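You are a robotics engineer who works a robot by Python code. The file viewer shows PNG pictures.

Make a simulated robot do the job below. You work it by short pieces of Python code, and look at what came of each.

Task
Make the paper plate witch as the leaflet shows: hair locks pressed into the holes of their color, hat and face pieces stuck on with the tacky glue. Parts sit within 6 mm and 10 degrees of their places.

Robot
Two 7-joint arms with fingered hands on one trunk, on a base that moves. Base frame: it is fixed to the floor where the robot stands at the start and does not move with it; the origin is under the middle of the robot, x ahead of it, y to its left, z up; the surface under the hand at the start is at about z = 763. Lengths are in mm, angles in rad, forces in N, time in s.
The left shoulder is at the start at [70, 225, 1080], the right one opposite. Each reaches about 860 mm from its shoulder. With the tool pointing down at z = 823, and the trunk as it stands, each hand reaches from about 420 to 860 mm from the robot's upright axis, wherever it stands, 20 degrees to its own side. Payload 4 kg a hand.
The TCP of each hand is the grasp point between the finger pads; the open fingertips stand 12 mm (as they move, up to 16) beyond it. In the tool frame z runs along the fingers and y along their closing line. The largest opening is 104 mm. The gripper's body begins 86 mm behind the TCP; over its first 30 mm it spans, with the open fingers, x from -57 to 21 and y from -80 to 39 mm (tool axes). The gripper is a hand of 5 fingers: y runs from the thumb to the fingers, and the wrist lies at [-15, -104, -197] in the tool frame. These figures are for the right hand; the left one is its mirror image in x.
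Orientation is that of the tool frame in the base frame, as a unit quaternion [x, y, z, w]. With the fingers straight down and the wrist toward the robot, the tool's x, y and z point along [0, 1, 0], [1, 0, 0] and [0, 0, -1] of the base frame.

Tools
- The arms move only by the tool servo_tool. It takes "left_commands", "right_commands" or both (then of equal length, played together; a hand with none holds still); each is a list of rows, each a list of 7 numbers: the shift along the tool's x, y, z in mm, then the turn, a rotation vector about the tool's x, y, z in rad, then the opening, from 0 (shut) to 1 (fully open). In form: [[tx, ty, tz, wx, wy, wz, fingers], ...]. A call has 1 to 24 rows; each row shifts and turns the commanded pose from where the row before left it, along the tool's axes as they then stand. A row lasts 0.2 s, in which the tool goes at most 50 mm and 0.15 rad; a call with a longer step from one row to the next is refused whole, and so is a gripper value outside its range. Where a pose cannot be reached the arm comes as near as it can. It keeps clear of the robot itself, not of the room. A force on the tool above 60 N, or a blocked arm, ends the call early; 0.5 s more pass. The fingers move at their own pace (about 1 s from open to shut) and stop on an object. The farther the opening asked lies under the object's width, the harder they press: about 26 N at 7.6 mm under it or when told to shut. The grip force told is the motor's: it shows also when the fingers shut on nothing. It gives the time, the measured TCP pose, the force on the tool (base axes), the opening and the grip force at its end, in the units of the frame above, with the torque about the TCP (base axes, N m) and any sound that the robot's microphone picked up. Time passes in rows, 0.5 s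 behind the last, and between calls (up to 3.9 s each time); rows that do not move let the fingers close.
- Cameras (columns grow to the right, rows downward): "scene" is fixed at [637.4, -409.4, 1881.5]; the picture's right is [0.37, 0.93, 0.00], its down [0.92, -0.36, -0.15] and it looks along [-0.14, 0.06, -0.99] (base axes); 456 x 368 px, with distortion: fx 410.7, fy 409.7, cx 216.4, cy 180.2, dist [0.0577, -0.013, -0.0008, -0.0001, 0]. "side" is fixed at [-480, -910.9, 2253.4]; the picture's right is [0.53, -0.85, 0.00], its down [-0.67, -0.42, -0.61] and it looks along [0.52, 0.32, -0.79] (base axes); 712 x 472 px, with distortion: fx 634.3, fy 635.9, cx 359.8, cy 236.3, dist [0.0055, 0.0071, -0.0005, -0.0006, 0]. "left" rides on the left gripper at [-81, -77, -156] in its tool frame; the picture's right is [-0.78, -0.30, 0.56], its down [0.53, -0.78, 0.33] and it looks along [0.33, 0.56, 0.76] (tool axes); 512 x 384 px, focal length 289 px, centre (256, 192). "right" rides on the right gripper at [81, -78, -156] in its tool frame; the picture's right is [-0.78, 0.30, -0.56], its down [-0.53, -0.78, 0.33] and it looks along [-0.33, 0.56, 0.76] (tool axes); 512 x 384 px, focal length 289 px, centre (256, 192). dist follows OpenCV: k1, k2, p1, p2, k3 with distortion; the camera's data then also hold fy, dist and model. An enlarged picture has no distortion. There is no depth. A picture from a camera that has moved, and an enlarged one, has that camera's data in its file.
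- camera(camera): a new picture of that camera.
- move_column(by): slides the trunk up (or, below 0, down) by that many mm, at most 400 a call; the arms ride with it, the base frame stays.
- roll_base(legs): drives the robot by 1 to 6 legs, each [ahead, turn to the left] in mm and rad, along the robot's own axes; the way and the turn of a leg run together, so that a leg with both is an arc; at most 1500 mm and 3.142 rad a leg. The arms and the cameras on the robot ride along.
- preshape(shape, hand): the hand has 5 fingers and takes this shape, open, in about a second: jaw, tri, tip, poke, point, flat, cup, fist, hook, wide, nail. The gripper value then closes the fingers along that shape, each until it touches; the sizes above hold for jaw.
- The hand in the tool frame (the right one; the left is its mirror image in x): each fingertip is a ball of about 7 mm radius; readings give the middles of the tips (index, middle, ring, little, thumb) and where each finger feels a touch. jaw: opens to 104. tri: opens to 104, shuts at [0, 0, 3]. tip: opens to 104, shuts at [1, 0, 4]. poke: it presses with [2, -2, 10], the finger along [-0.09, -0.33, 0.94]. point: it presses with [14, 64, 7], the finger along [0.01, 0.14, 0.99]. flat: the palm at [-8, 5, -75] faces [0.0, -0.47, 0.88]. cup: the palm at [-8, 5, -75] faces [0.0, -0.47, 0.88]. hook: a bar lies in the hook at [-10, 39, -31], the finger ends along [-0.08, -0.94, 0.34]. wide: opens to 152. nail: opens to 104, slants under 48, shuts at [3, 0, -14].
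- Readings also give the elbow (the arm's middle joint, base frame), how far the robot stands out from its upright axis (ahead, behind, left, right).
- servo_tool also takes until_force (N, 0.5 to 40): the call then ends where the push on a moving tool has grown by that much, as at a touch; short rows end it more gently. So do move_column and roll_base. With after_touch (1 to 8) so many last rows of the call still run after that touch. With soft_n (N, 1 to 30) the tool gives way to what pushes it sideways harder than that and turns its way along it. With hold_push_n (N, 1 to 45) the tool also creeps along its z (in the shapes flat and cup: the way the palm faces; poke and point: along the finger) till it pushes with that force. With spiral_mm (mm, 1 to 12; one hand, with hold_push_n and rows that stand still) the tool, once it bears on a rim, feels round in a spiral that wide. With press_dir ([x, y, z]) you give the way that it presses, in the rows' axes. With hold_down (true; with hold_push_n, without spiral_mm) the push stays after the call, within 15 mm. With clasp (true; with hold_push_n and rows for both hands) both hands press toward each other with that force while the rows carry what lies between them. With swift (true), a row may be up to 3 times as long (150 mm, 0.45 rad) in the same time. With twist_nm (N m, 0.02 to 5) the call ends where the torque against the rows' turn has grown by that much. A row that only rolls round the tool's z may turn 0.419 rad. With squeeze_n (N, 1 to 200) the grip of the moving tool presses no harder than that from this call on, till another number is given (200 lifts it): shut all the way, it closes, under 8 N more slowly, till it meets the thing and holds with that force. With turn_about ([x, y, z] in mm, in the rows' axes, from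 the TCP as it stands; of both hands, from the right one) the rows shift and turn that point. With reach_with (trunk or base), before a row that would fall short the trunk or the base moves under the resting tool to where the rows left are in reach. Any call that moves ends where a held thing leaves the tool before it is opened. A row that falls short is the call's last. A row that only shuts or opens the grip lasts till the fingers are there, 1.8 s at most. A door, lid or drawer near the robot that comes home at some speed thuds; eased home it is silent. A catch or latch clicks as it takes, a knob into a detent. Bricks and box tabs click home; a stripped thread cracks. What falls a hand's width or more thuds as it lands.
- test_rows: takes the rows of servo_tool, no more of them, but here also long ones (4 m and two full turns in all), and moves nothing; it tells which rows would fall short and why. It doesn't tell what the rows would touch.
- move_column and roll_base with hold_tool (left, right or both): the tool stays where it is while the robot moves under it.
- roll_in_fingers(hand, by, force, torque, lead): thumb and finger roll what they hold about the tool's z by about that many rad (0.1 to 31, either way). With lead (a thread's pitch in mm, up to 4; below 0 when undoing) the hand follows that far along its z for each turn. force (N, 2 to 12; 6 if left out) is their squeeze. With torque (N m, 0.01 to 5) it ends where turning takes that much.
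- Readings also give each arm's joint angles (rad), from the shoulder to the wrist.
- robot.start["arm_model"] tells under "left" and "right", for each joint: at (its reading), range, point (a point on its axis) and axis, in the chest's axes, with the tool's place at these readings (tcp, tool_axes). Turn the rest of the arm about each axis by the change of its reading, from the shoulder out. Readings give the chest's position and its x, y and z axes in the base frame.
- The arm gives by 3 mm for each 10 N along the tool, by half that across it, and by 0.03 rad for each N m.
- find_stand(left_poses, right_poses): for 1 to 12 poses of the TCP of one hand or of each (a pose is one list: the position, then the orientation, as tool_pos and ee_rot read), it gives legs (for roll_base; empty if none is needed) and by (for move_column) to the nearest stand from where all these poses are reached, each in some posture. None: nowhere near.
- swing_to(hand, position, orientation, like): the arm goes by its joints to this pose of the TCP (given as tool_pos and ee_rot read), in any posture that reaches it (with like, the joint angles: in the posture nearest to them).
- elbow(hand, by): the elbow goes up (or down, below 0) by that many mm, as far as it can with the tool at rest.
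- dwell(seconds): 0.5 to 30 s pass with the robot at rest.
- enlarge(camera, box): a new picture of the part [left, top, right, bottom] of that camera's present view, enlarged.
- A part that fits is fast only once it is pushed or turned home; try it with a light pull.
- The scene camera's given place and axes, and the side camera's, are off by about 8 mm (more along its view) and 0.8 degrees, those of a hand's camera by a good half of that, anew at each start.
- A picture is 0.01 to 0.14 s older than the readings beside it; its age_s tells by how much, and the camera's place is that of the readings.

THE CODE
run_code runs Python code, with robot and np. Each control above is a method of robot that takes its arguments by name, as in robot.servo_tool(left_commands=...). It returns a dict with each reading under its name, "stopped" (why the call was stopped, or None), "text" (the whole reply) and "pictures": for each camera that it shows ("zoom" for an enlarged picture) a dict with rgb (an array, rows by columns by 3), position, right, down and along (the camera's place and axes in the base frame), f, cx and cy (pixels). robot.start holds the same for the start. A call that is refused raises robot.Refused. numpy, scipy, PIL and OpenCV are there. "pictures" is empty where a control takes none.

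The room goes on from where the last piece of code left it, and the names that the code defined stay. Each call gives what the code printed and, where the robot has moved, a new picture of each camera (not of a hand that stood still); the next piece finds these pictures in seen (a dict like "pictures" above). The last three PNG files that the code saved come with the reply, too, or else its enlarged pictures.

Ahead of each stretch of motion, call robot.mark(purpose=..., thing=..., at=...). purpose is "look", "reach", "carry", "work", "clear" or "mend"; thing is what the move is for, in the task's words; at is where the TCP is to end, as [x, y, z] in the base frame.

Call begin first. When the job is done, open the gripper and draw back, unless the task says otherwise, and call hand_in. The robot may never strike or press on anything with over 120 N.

Request:
begin()

```text
The code runs in /workdir/runs/start0.
time: 0.0
left_tool_pos: [599.5, -65.8, 1053.6]
left_ee_rot: [0.707, 0.707, 0.001, 0.0]
left_ft_force: [0.5, 0.1, 0.8]
left_torque: [-0.01, 0.01, 0.02]
left_opening: 103.7
left_grasp_force: 0.1
left_shape: jaw
left_fingertips: [[-5.8, 58.7, 3.3], [11.4, 59.2, 4.5], [28.2, 60.8, 0.0], [42.3, 56.4, -19.2], [0.3, -58.9, 1.4]]
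left_joint angles: [1.426, -0.155, -0.738, 1.297, 0.438, -1.962, 0.831]
left_elbow: [394.2, 159.8, 1047.9]
right_tool_pos: [371.9, -404.5, 1087.6]
right_ee_rot: [0.707, 0.707, -0.001, 0.0]
right_ft_force: [-1.6, 0.1, 0.2]
right_torque: [0.03, 0.0, 0.02]
right_opening: 103.4
right_grasp_force: 0.1
right_shape: jaw
right_fingertips: [[6.1, 58.2, 2.7], [-10.6, 58.2, 4.9], [-27.2, 59.4, -0.4], [-42.4, 57.2, -19.0], [-0.4, -58.7, 2.0]]
right_joint angles: [0.684, 2.147, -0.272, 2.129, 1.988, -1.107, 0.367]
right_elbow: [-27.4, -502.6, 1229.3]
trunk travel left (down, up): [-575.0, 365.0]
robot x, y, heading: [-3.7, -0.5, 0.0]
stands out: [676.0, 270.0, 308.0, 582.0]
chest position: [0.1, 0.2, 1080.2]
chest axes: [[1.0, 0.0, -0.0001], [0.0, 1.0, 0.0002], [0.0001, -0.0002, 1.0]]
at 0 s; pictures: scene, right, left, side
```

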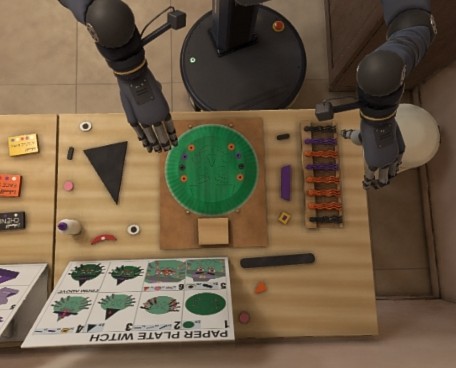

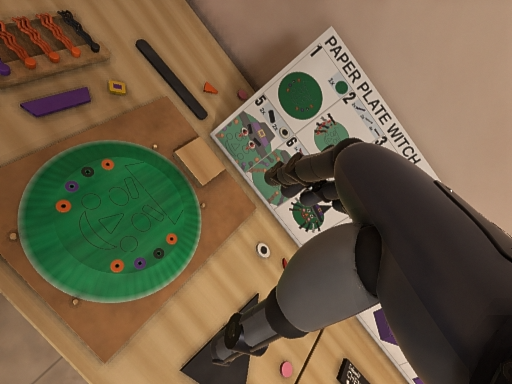

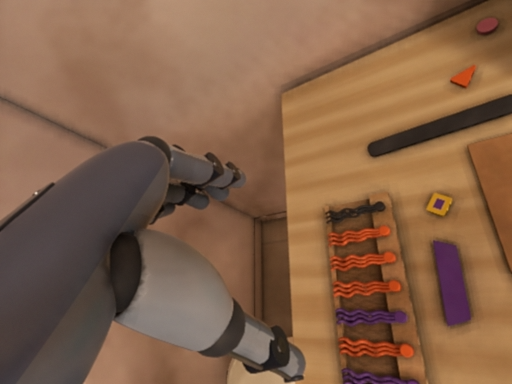

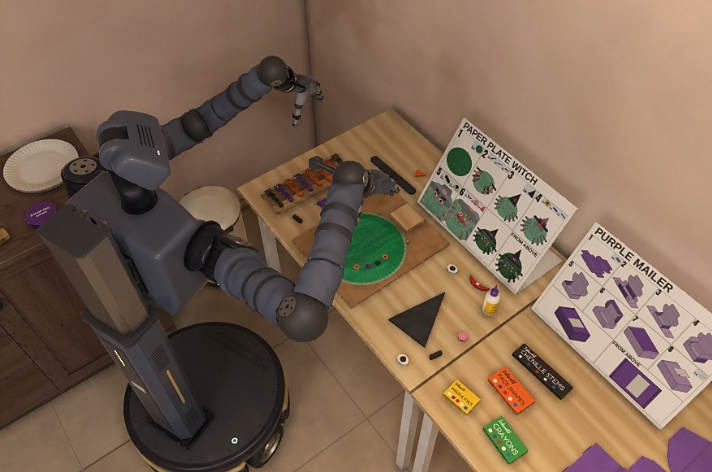

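```python
from PIL import Image
import cv2, os
print(robot.start.keys())
for k,p in robot.start['pictures'].items():
    print(k,{a:(b if a!='rgb' else b.shape) for a,b in p.items()})
print(robot.start['arm_model'])
def enl(cam,box,name=None):
    r=robot.enlarge(camera=cam,box=box)
    p=r['pictures']['zoom']
    if name: Image.fromarray(p['rgb']).save(name+'.png')
    return p
p=enl('side',[410,110,590,300],'a')
print({a:(b if a!='rgb' else b.shape) for a,b in p.items()})
p=enl('scene',[15,250,245,355],None)
Image.fromarray(p['rgb'][::-1,::-1]).save('b.png')
print({a:(b if a!='rgb' else b.shape) for a,b in p.items()})
p=enl('right',[200,20,440,260],'c')
```

```text
dict_keys(['stopped', 'text', 'time', 'left_tool_pos', 'left_ee_rot', 'left_ft_force', 'left_torque', 'left_opening', 'left_grasp_force', 'left_shape', 'left_fingertips', 'left_joint angles', 'left_elbow', 'right_tool_pos', 'right_ee_rot', 'right_ft_force', 'right_torque', 'right_opening', 'right_grasp_force', 'right_shape', 'right_fingertips', 'right_joint angles', 'right_elbow', 'trunk travel left (down, up)', 'robot x, y, heading', 'stands out', 'chest position', 'chest axes', 'pictures', 'arm_model'])
scene {'position': array([ 637.4, -409.4, 1881.5]), 'right': array([0.3693, 0.9293, 0.    ]), 'down': array([ 0.9182, -0.3649, -0.1544]), 'along': array([-0.1435,  0.057 , -0.988 ]), 'f': 410.7, 'cx': 216.4, 'cy': 180.2, 'fy': 409.7, 'dist': array([ 0.0577, -0.013 , -0.0008, -0.0001,  0.    ]), 'model': 'radial', 'age_s': 0.13, 'rgb': (368, 456, 3)}
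right {'position': array([ 296. , -323.7, 1242.8]), 'right': array([ 0.2959, -0.7758,  0.5573]), 'down': array([-0.7763, -0.5353, -0.3329]), 'along': array([ 0.5566, -0.3341, -0.7606]), 'f': 288.9, 'cx': 256.0, 'cy': 192.0, 'age_s': 0.134, 'rgb': (384, 512, 3)}
left {'position': array([ 522.1, -146. , 1210.5]), 'right': array([-0.2962, -0.7765, -0.5561]), 'down': array([-0.7766,  0.5348, -0.333 ]), 'along': array([ 0.556 ,  0.3331, -0.7615]), 'f': 288.9, 'cx': 256.0, 'cy': 192.0, 'age_s': 0.137, 'rgb': (384, 512, 3)}
side {'position': array([-480. , -910.9, 2253.4]), 'right': array([ 0.5281, -0.8492,  0.    ]), 'down': array([-0.6733, -0.4187, -0.6093]), 'along': array([ 0.5174,  0.3218, -0.7929]), 'f': 634.3, 'cx': 359.8, 'cy': 236.3, 'fy': 635.9, 'dist': array([ 0.0055,  0.0071, -0.0005, -0.0006,  0.    ]), 'model': 'radial', 'age_s': 0.112, 'rgb': (472, 712, 3)}
{'left': {'at': [1.42576, -0.15516, -0.7388, 1.29608, 0.43808, -1.96175, 0.8299], 'range': [[-1.15192, 2.96706], [-0.40143, 2.56563], [-2.56563, 2.56563], [0.03491, 2.51327], [-2.86234, 2.86234], [-2.00713, 2.00713], [-3.00197, 3.00197]], 'point': [[69.8, 155.2, 0.0], [69.8, 225.2, 0.0], [166.6, 209.9, -14.1], [392.5, 160.9, -32.1], [438.0, 93.9, 28.5], [494.7, -49.9, 171.9], [527.8, -49.9, 128.0]], 'axis': [[0.0, -1.0, 0.0002], [0.1444, 0.0002, 0.9895], [-0.9776, 0.1545, 0.1427], [-0.2103, -0.7306, -0.6497], [-0.269, 0.6821, -0.68], [-0.5892, -0.675, -0.4441], [-0.602, 0.0001, 0.7985]], 'slides': [False, False, False, False, False, False, False], 'tcp': [599.2, -64.9, -25.3], 'tool_axes': [[-0.0001, 1.0, -0.0002], [1.0, 0.0001, 0.0002], [0.0002, -0.0002, -1.0]]}, 'right': {'at': [0.68469, 2.14675, -0.27157, 2.1293, 1.98758, -1.10706, 0.36669], 'range': [[-1.15192, 2.96706], [-0.40143, 2.56563], [-2.56563, 2.56563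], [0.03491, 2.51327], [-2.86234, 2.86234], [-2.00713, 2.00713], [-3.00197, 3.00197]], 'point': [[69.8, -154.8, 0.1], [69.8, -224.8, 0.1], [35.7, -307.8, 41.9], [-26.1, -504.4, 148.1], [70.4, -488.4, 174.3], [267.7, -420.8, 204.9], [300.8, -420.8, 161.0]], 'axis': [[0.0, -1.0, 0.0002], [-0.7746, -0.0001, -0.6325], [-0.3444, -0.8386, 0.422], [-0.3032, 0.5248, 0.7954], [0.936, 0.3206, 0.1453], [0.2862, -0.9335, 0.2159], [0.6019, -0.0002, -0.7985]], 'slides': [False, False, False, False, False, False, False], 'tcp': [372.2, -405.9, 7.7], 'tool_axes': [[0.0001, 1.0, -0.0001], [1.0, -0.0001, 0.0002], [0.0002, -0.0001, -1.0]]}}
{'position': array([-480. , -910.9, 2253.4]), 'right': array([ 0.5281, -0.8492,  0.    ]), 'down': array([-0.6733, -0.4187, -0.6093]), 'along': array([ 0.5174,  0.3218, -0.7929]), 'f': 1588.9, 'cx': 4.7, 'cy': 315.2, 'age_s': 0.112, 'rgb': (475, 712, 3)}
{'position': array([ 637.4, -409.4, 1881.5]), 'right': array([0.3693, 0.9293, 0.    ]), 'down': array([ 0.9182, -0.3649, -0.1544]), 'along': array([-0.1435,  0.057 , -0.988 ]), 'f': 824.5, 'cx': 398.7, 'cy': -17.3, 'age_s': 0.13, 'rgb': (373, 456, 3)}
at 0 s; pictures: a.png, b.png, c.png
```

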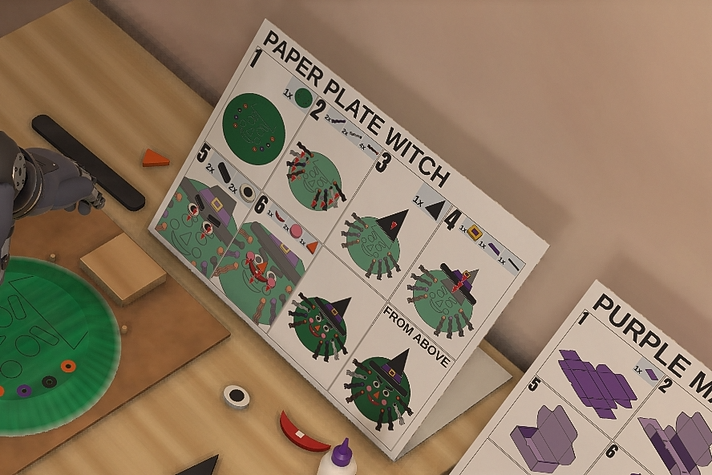

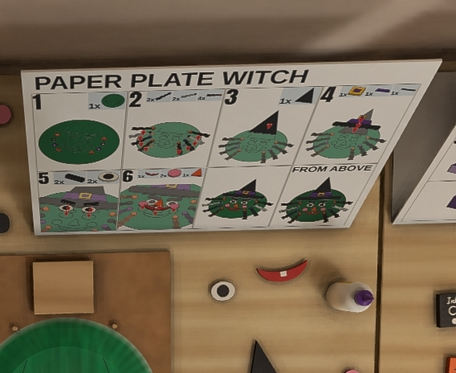

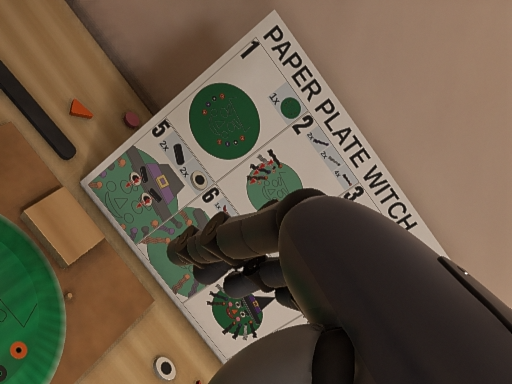

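```python
def ray(p,u,v):
    u=np.asarray(u,float);v=np.asarray(v,float)
    fy=p.get('fy',p['f'])
    if 'dist' in p:
        K=np.array([[p['f'],0,p['cx']],[0,fy,p['cy']],[0,0,1]])
        xy=cv2.undistortPoints(np.array([[[float(u),float(v)]]]),K,np.array(p['dist']))[0,0]
    else: xy=[(u-p['cx'])/p['f'],(v-p['cy'])/fy]
    d=xy[0]*np.array(p['right'])+xy[1]*np.array(p['down'])+np.array(p['along'])
    return d/np.linalg.norm(d)
def onz(p,u,v,z):
    d=ray(p,u,v);o=np.array(p['position'])
    return o+d*(z-o[2])/d[2]
def proj(p,X):
    X=np.asarray(X,float)-np.array(p['position'])
    x=X@np.array(p['right']);y=X@np.array(p['down']);z=X@np.array(p['along'])
    x=x/z;y=y/z
    if 'dist' in p:
        k1,k2,p1,p2,k3=p['dist'];r2=x*x+y*y
        s=1+k1*r2+k2*r2*r2+k3*r2**3
        x,y=x*s+2*p1*x*y+p2*(r2+2*x*x),y*s+p1*(r2+2*y*y)+2*p2*x*y
    return np.stack([p['f']*x+p['cx'],p.get('fy',p['f'])*y+p['cy']],-1)
def tri(obs):
    A=np.zeros((3,3));b=np.zeros(3)
    for p,u,v in obs:
        d=ray(p,u,v);M=np.eye(3)-np.outer(d,d);A+=M;b+=M@np.array(p['position'])
    X=np.linalg.solve(A,b)
    return X
S0=robot.start['pictures']
ps=[]
for box in ([440,115,530,190],[490,155,580,230],[410,165,500,240],[450,205,555,295]):
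    ps.append(enl('side',box))
    print(ps[-1]['f'],ps[-1]['rgb'].shape)
for i in range(3): Image.fromarray(ps[i]['rgb']).resize((1424,int(ps[i]['rgb'].shape[0]*2)),Image.LANCZOS).save(f'a{i}.png')
```

```text
4025.8 (475, 712, 3)
4025.8 (475, 712, 3)
4021.4 (475, 712, 3)
3353.0 (475, 712, 3)
at 0 s; pictures: a0.png, a1.png, a2.png
```

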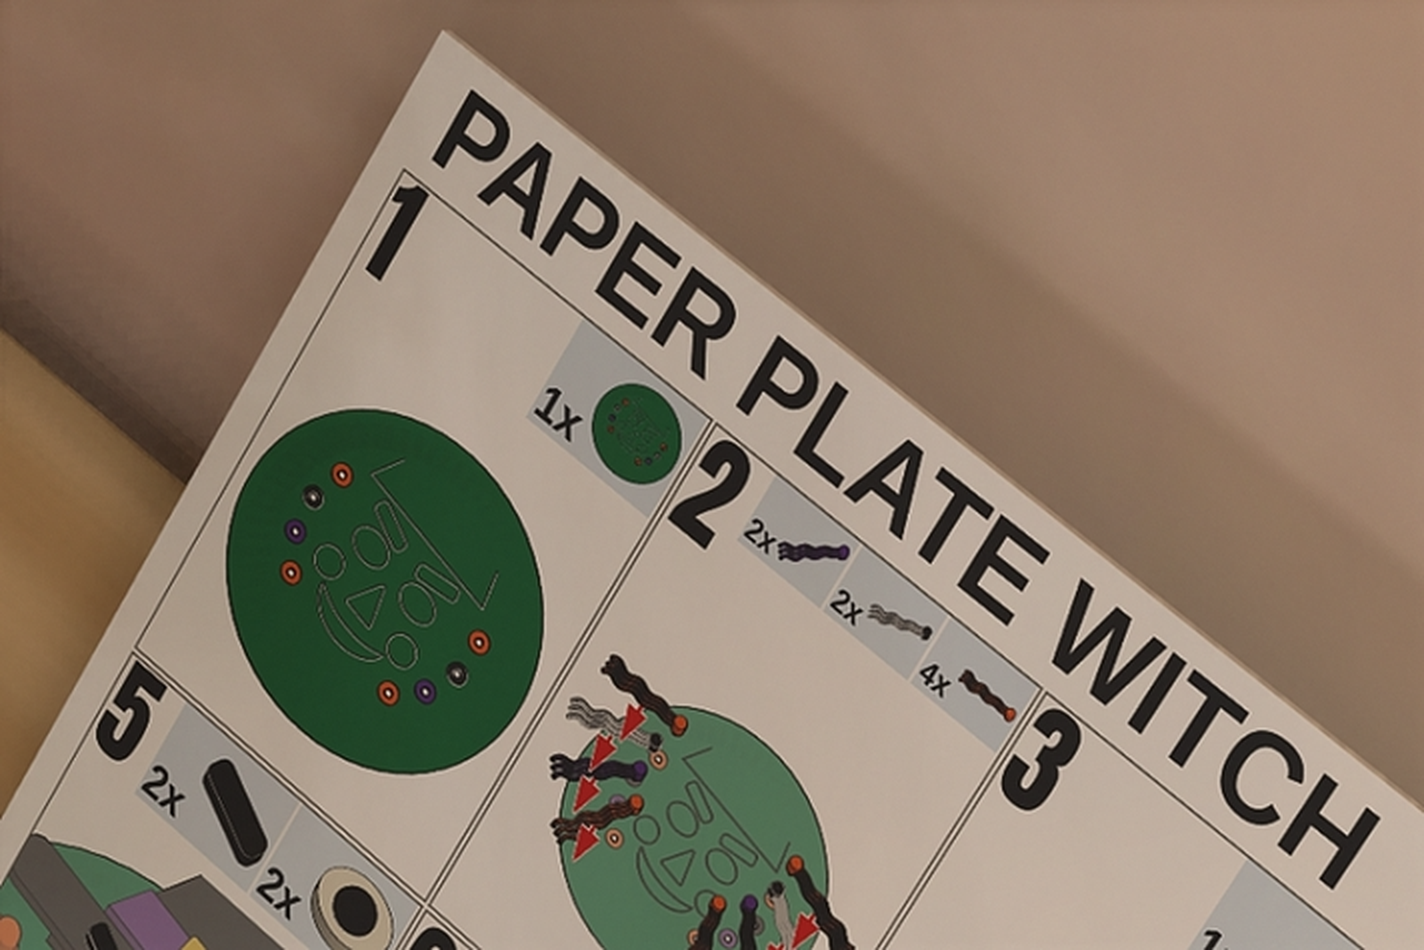

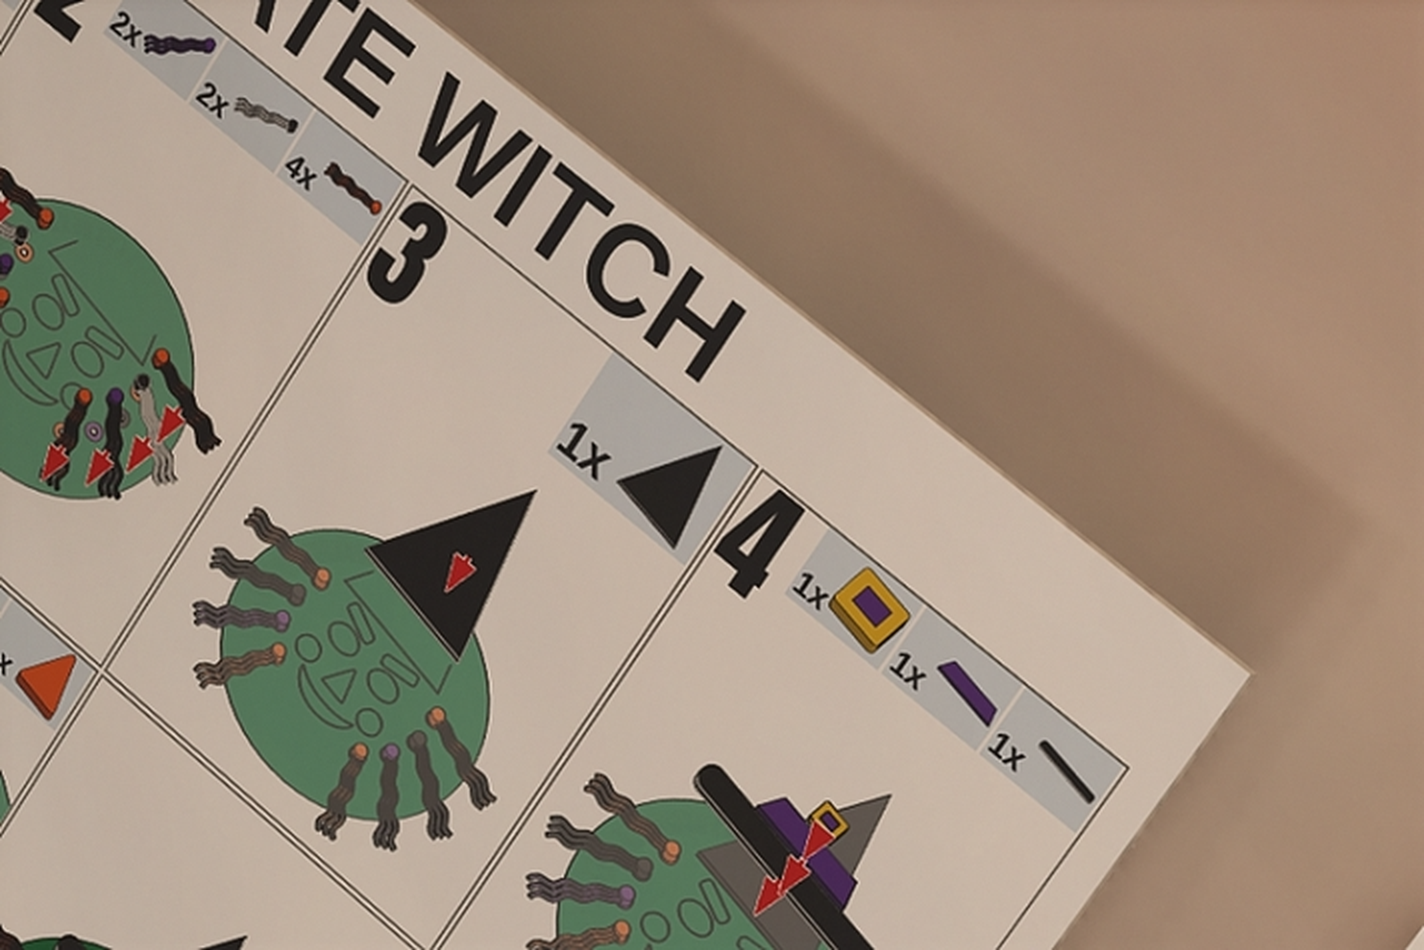

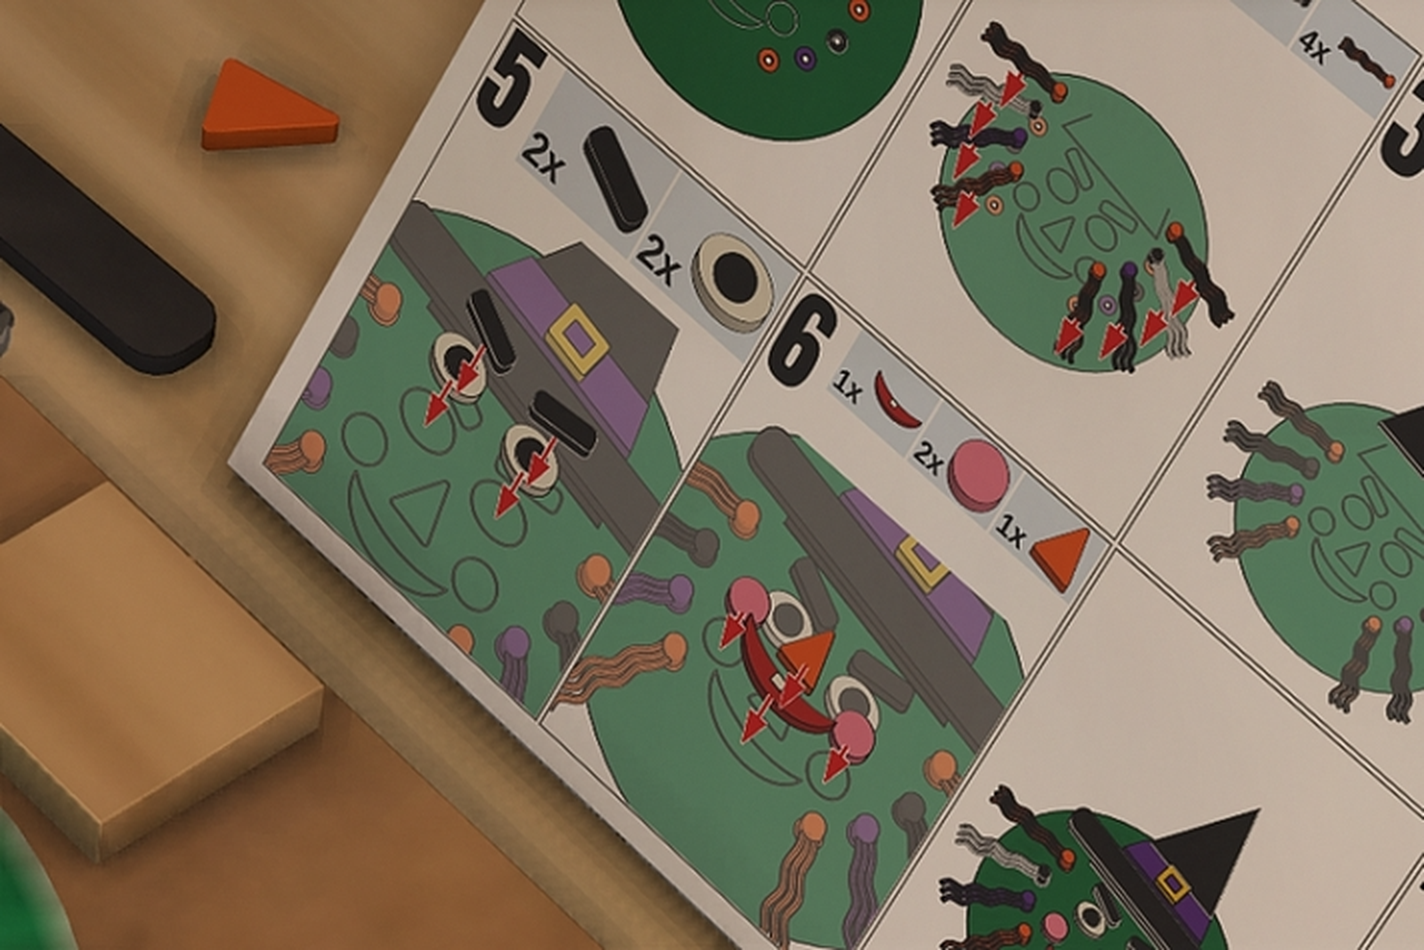

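```python
pa=enl('side',[410,110,590,300])
cor=np.array([(265,18),(549,245),(389,460),(149,231)],float)
norm=lambda p,uv:(np.array(uv,float)-[p['cx'],p['cy']])/p['f']
cn=norm(pa,cor)
# find aspect from vanishing points
R=np.array([pa['right'],pa['down'],pa['along']])
h=np.c_[cn,np.ones(4)]
v1=np.cross(np.cross(h[0],h[1]),np.cross(h[3],h[2]));v2=np.cross(np.cross(h[0],h[3]),np.cross(h[1],h[2]))
v1/=np.linalg.norm(v1);v2/=np.linalg.norm(v2);print(v1@v2,v1@R,v2@R)
n=np.cross(v1,v2);P=h/(h@n)[:,None];print(np.linalg.norm(P[1]-P[0]),np.linalg.norm(P[3]-P[0]))
asp=np.linalg.norm(P[1]-P[0])/np.linalg.norm(P[3]-P[0])
W=2800;H=int(W/asp);print(W,H)
Hn=cv2.getPerspectiveTransform(np.float32([[0,0],[W,0],[W,H],[0,H]]),np.float32(cn))
def rect(p):
    K=np.array([[p['f'],0,p['cx']],[0,p['f'],p['cy']],[0,0,1]])
    im=cv2.warpPerspective(p['rgb'],K@Hn,(W,H),flags=cv2.WARP_INVERSE_MAP|cv2.INTER_CUBIC)
    m=cv2.warpPerspective(np.ones(p['rgb'].shape[:2],np.uint8),K@Hn,(W,H),flags=cv2.WARP_INVERSE_MAP|cv2.INTER_NEAREST)
    return im,cv2.erode(m,np.ones((11,11)))>0
L,_=rect(pa)
ps.append(enl('side',[450,205,540,270]));ps.append(enl('side',[465,230,555,295]));ps.append(enl('side',[480,185,575,250]))
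for p in [ps[3]]+ps[:3]+ps[4:]:
    im,m=rect(p);L[m]=im[m]
Image.fromarray(L).resize((1400,int(H/2)),Image.LANCZOS).save('L.png')
Image.fromarray(L[H//2:,W//2:]).save('L2.png')
Image.fromarray(L[H//2:,:W//2]).save('L3.png')
```

```text
0.050632764736036534 [ 0.37823458  0.92548201 -0.01950657] [-0.37618614  0.18940318 -0.90695455]
0.2924901180036815 0.22018523976550844
2800 2107
at 0 s; pictures: L.png, L2.png, L3.png
```

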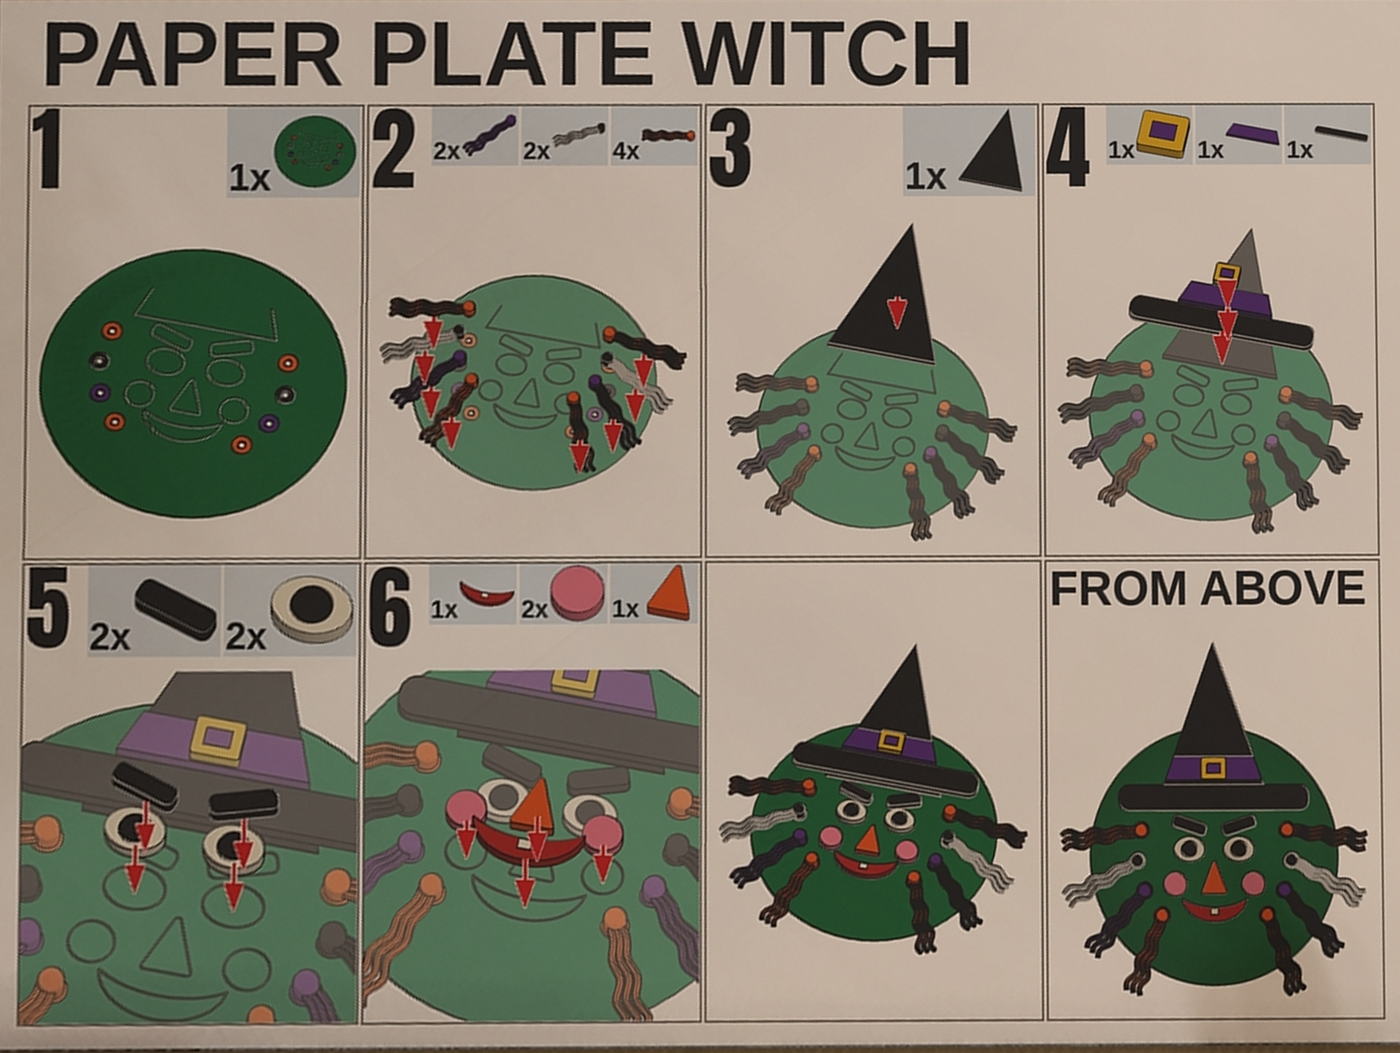

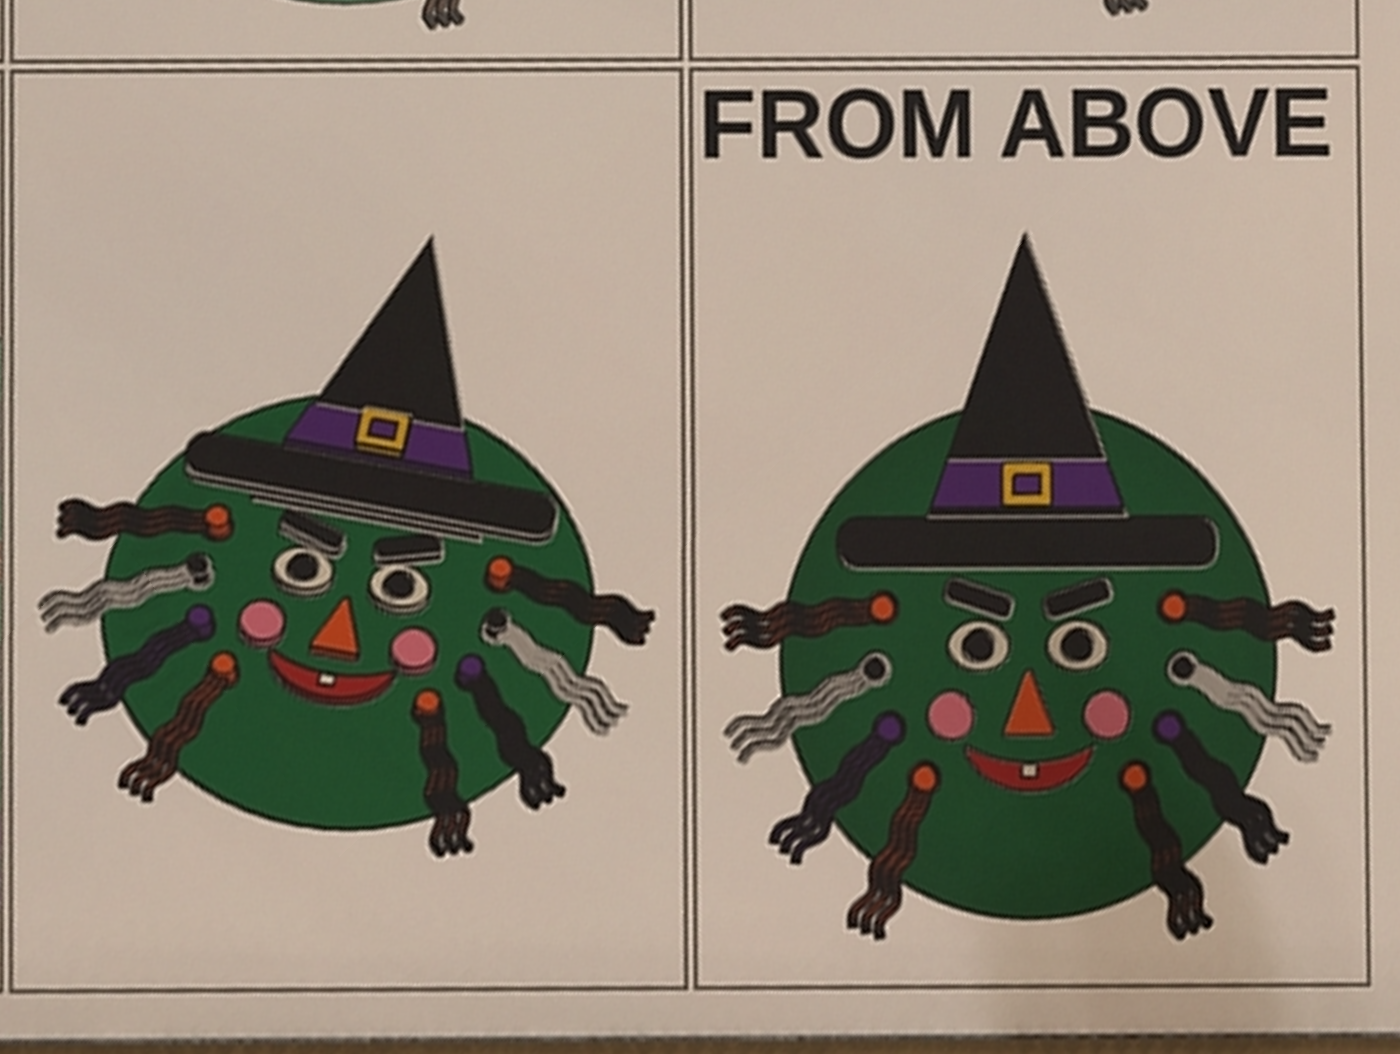

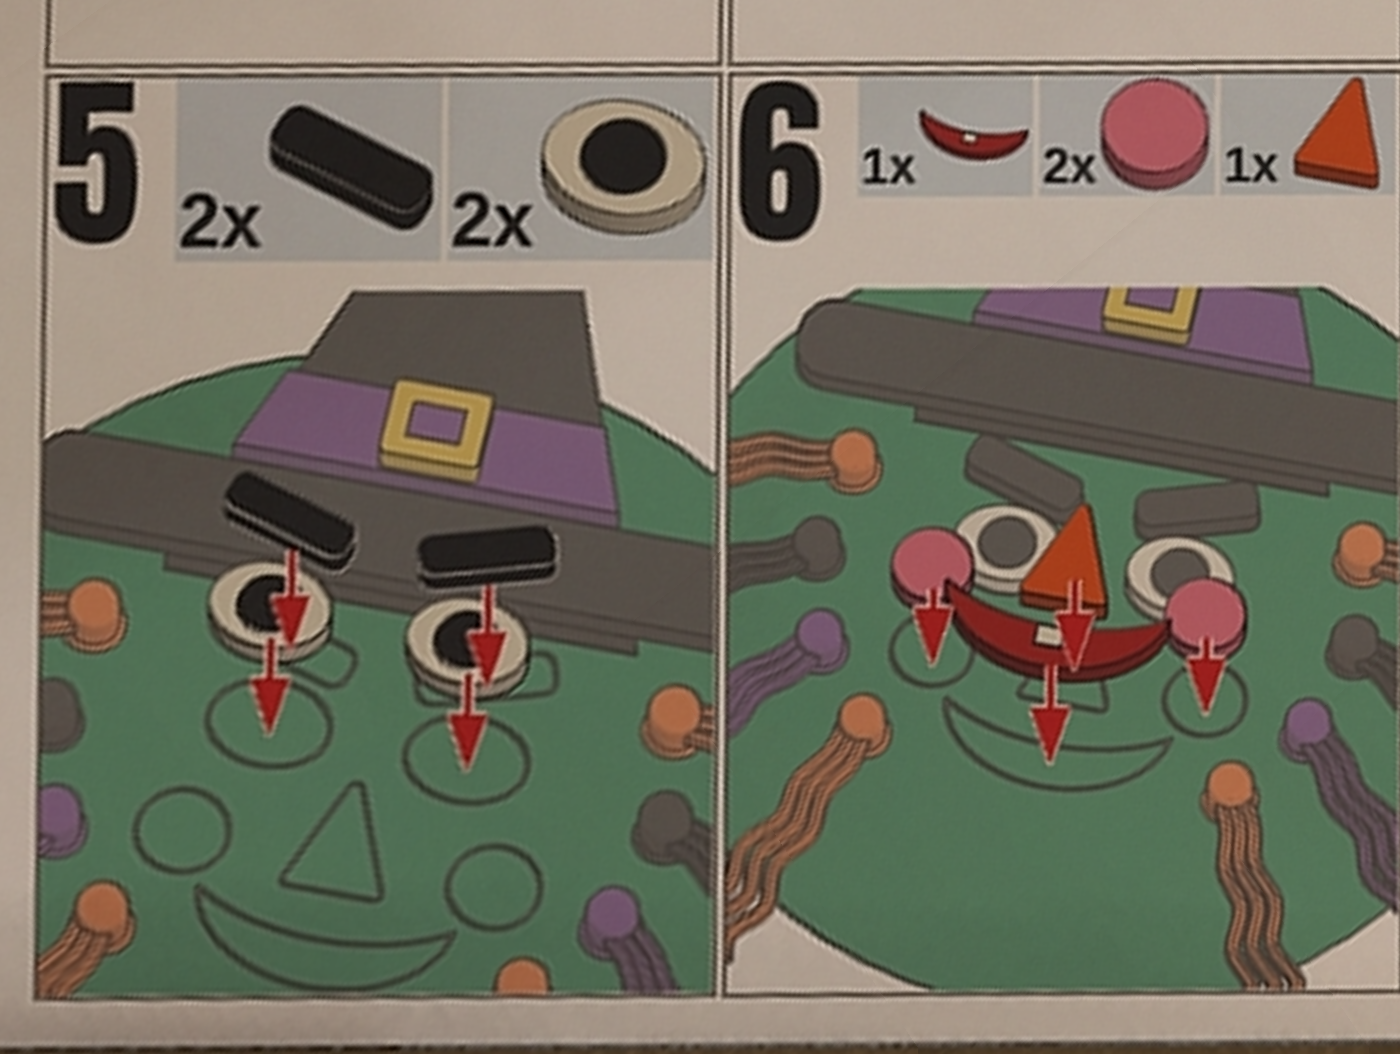

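```python
def save(p,name,k=2):
    im=p['rgb'] if isinstance(p,dict) else p
    Image.fromarray(im).resize((int(im.shape[1]*k),int(im.shape[0]*k)),Image.LANCZOS).save(name+'.png')
z1=enl('scene',[150,110,275,250]);save(z1,'a0',3)
z2=enl('scene',[265,110,365,240]);save(z2,'a1',3)
z3=enl('scene',[45,110,165,255]);save(z3,'a2',3)
```

```text
at 0 s; pictures: a0.png, a1.png, a2.png
```

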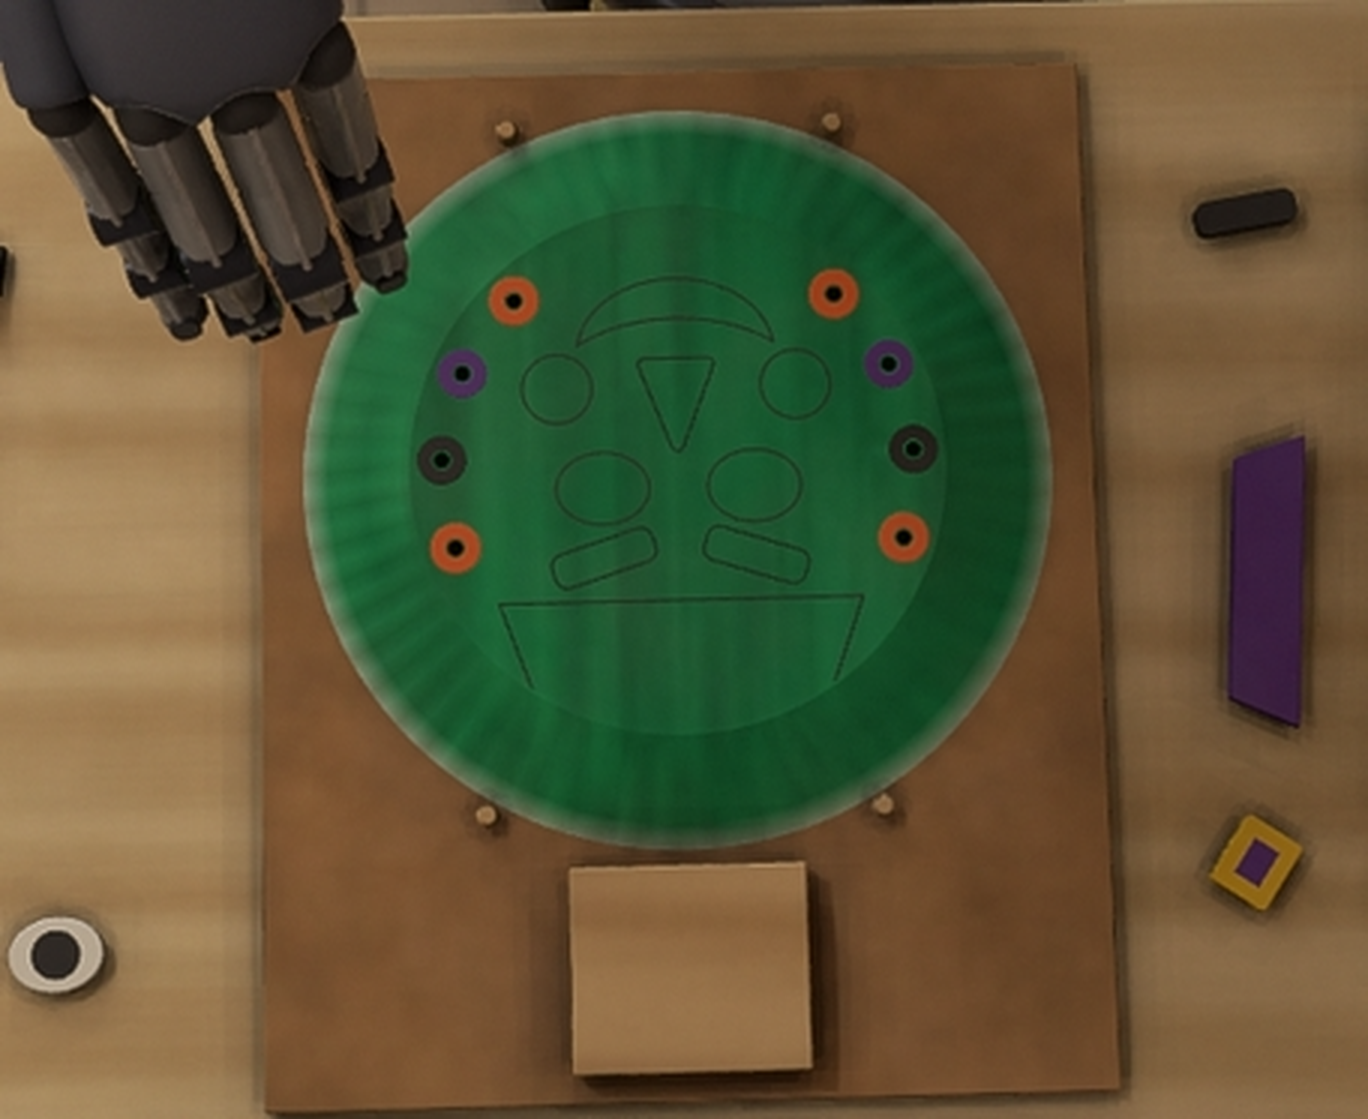

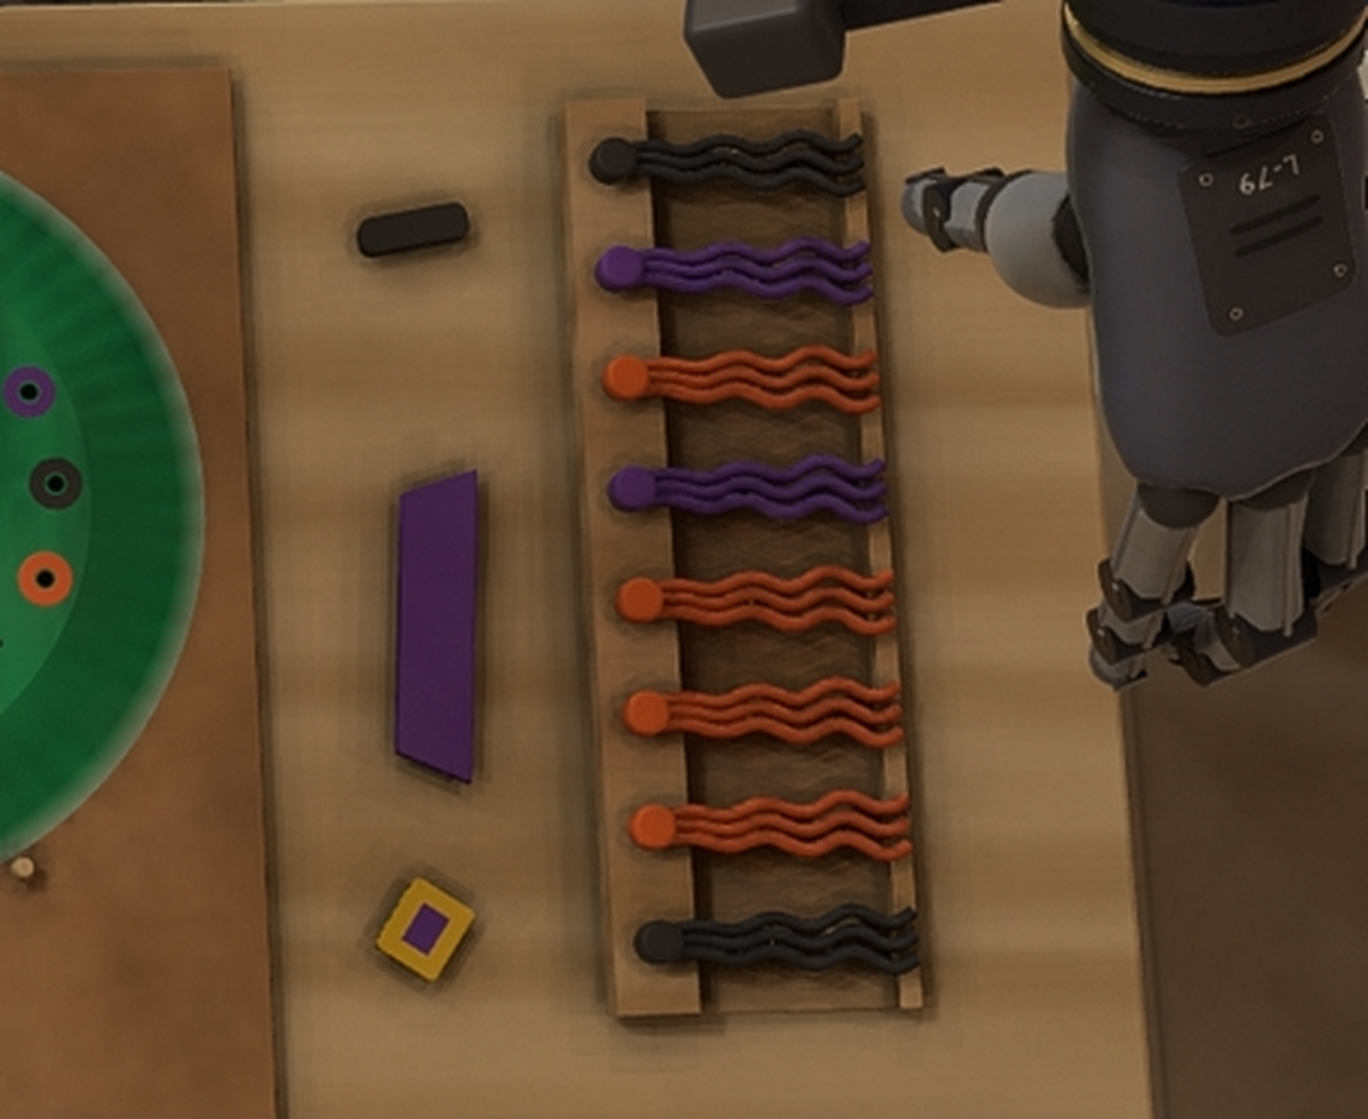

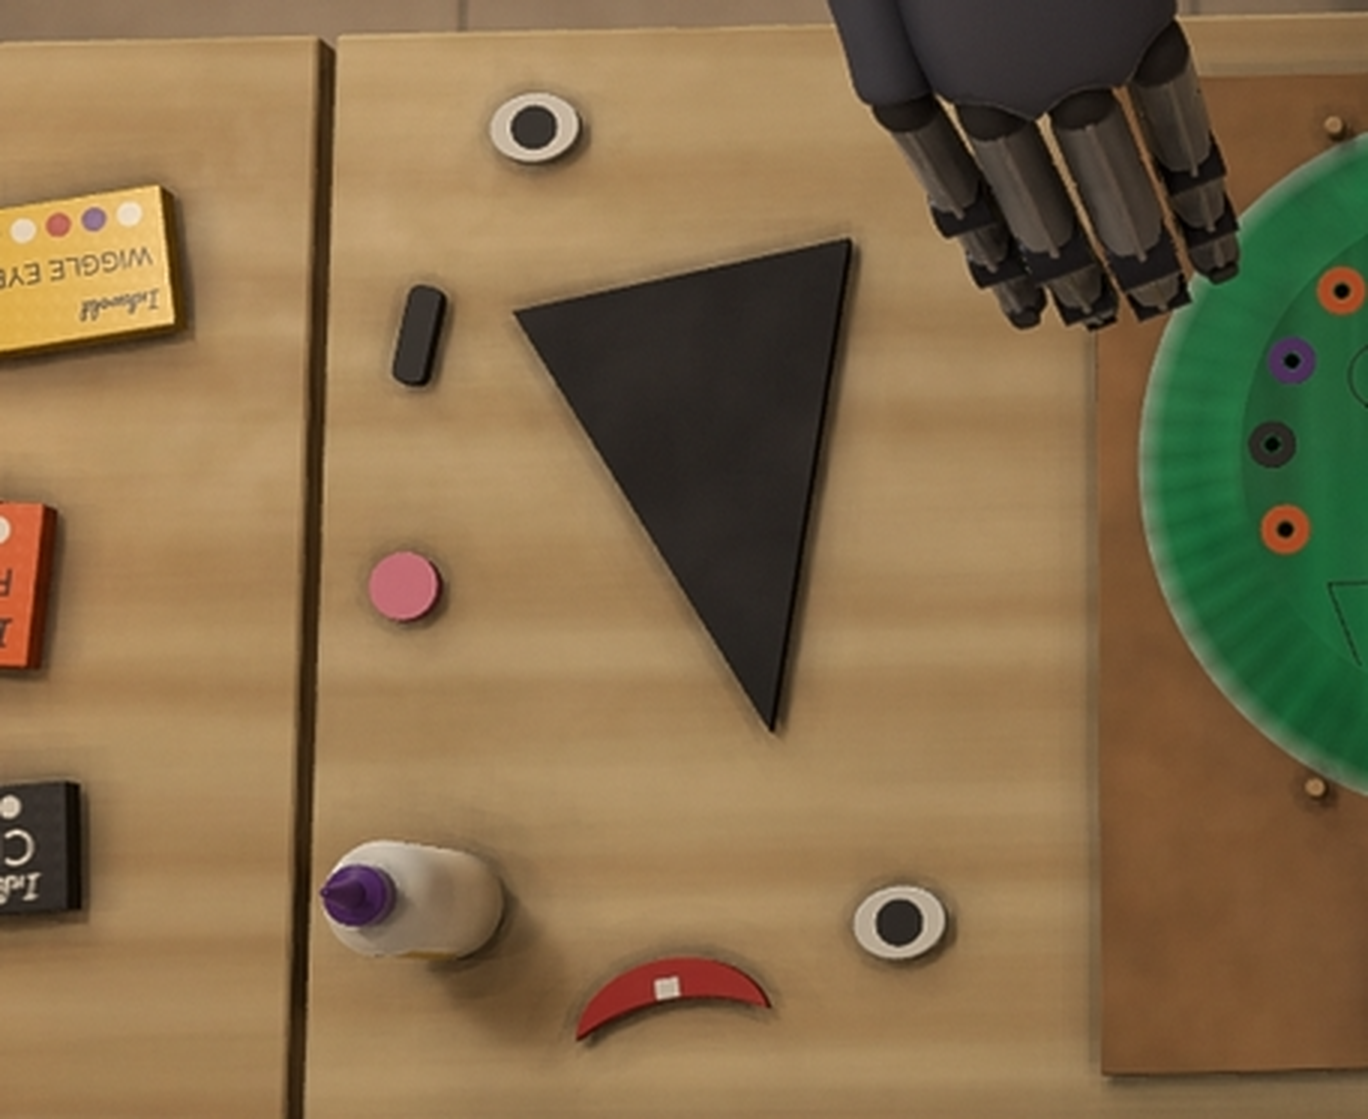

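```python
z4=enl('left',[310,180,480,384]);save(z4,'a0',2.5)
z5=enl('right',[0,100,240,320]);save(z5,'a1',2.5)
z6=enl('side',[425,250,525,330]);save(z6,'a2',2)
```

```text
at 0 s; pictures: a0.png, a1.png, a2.png
```

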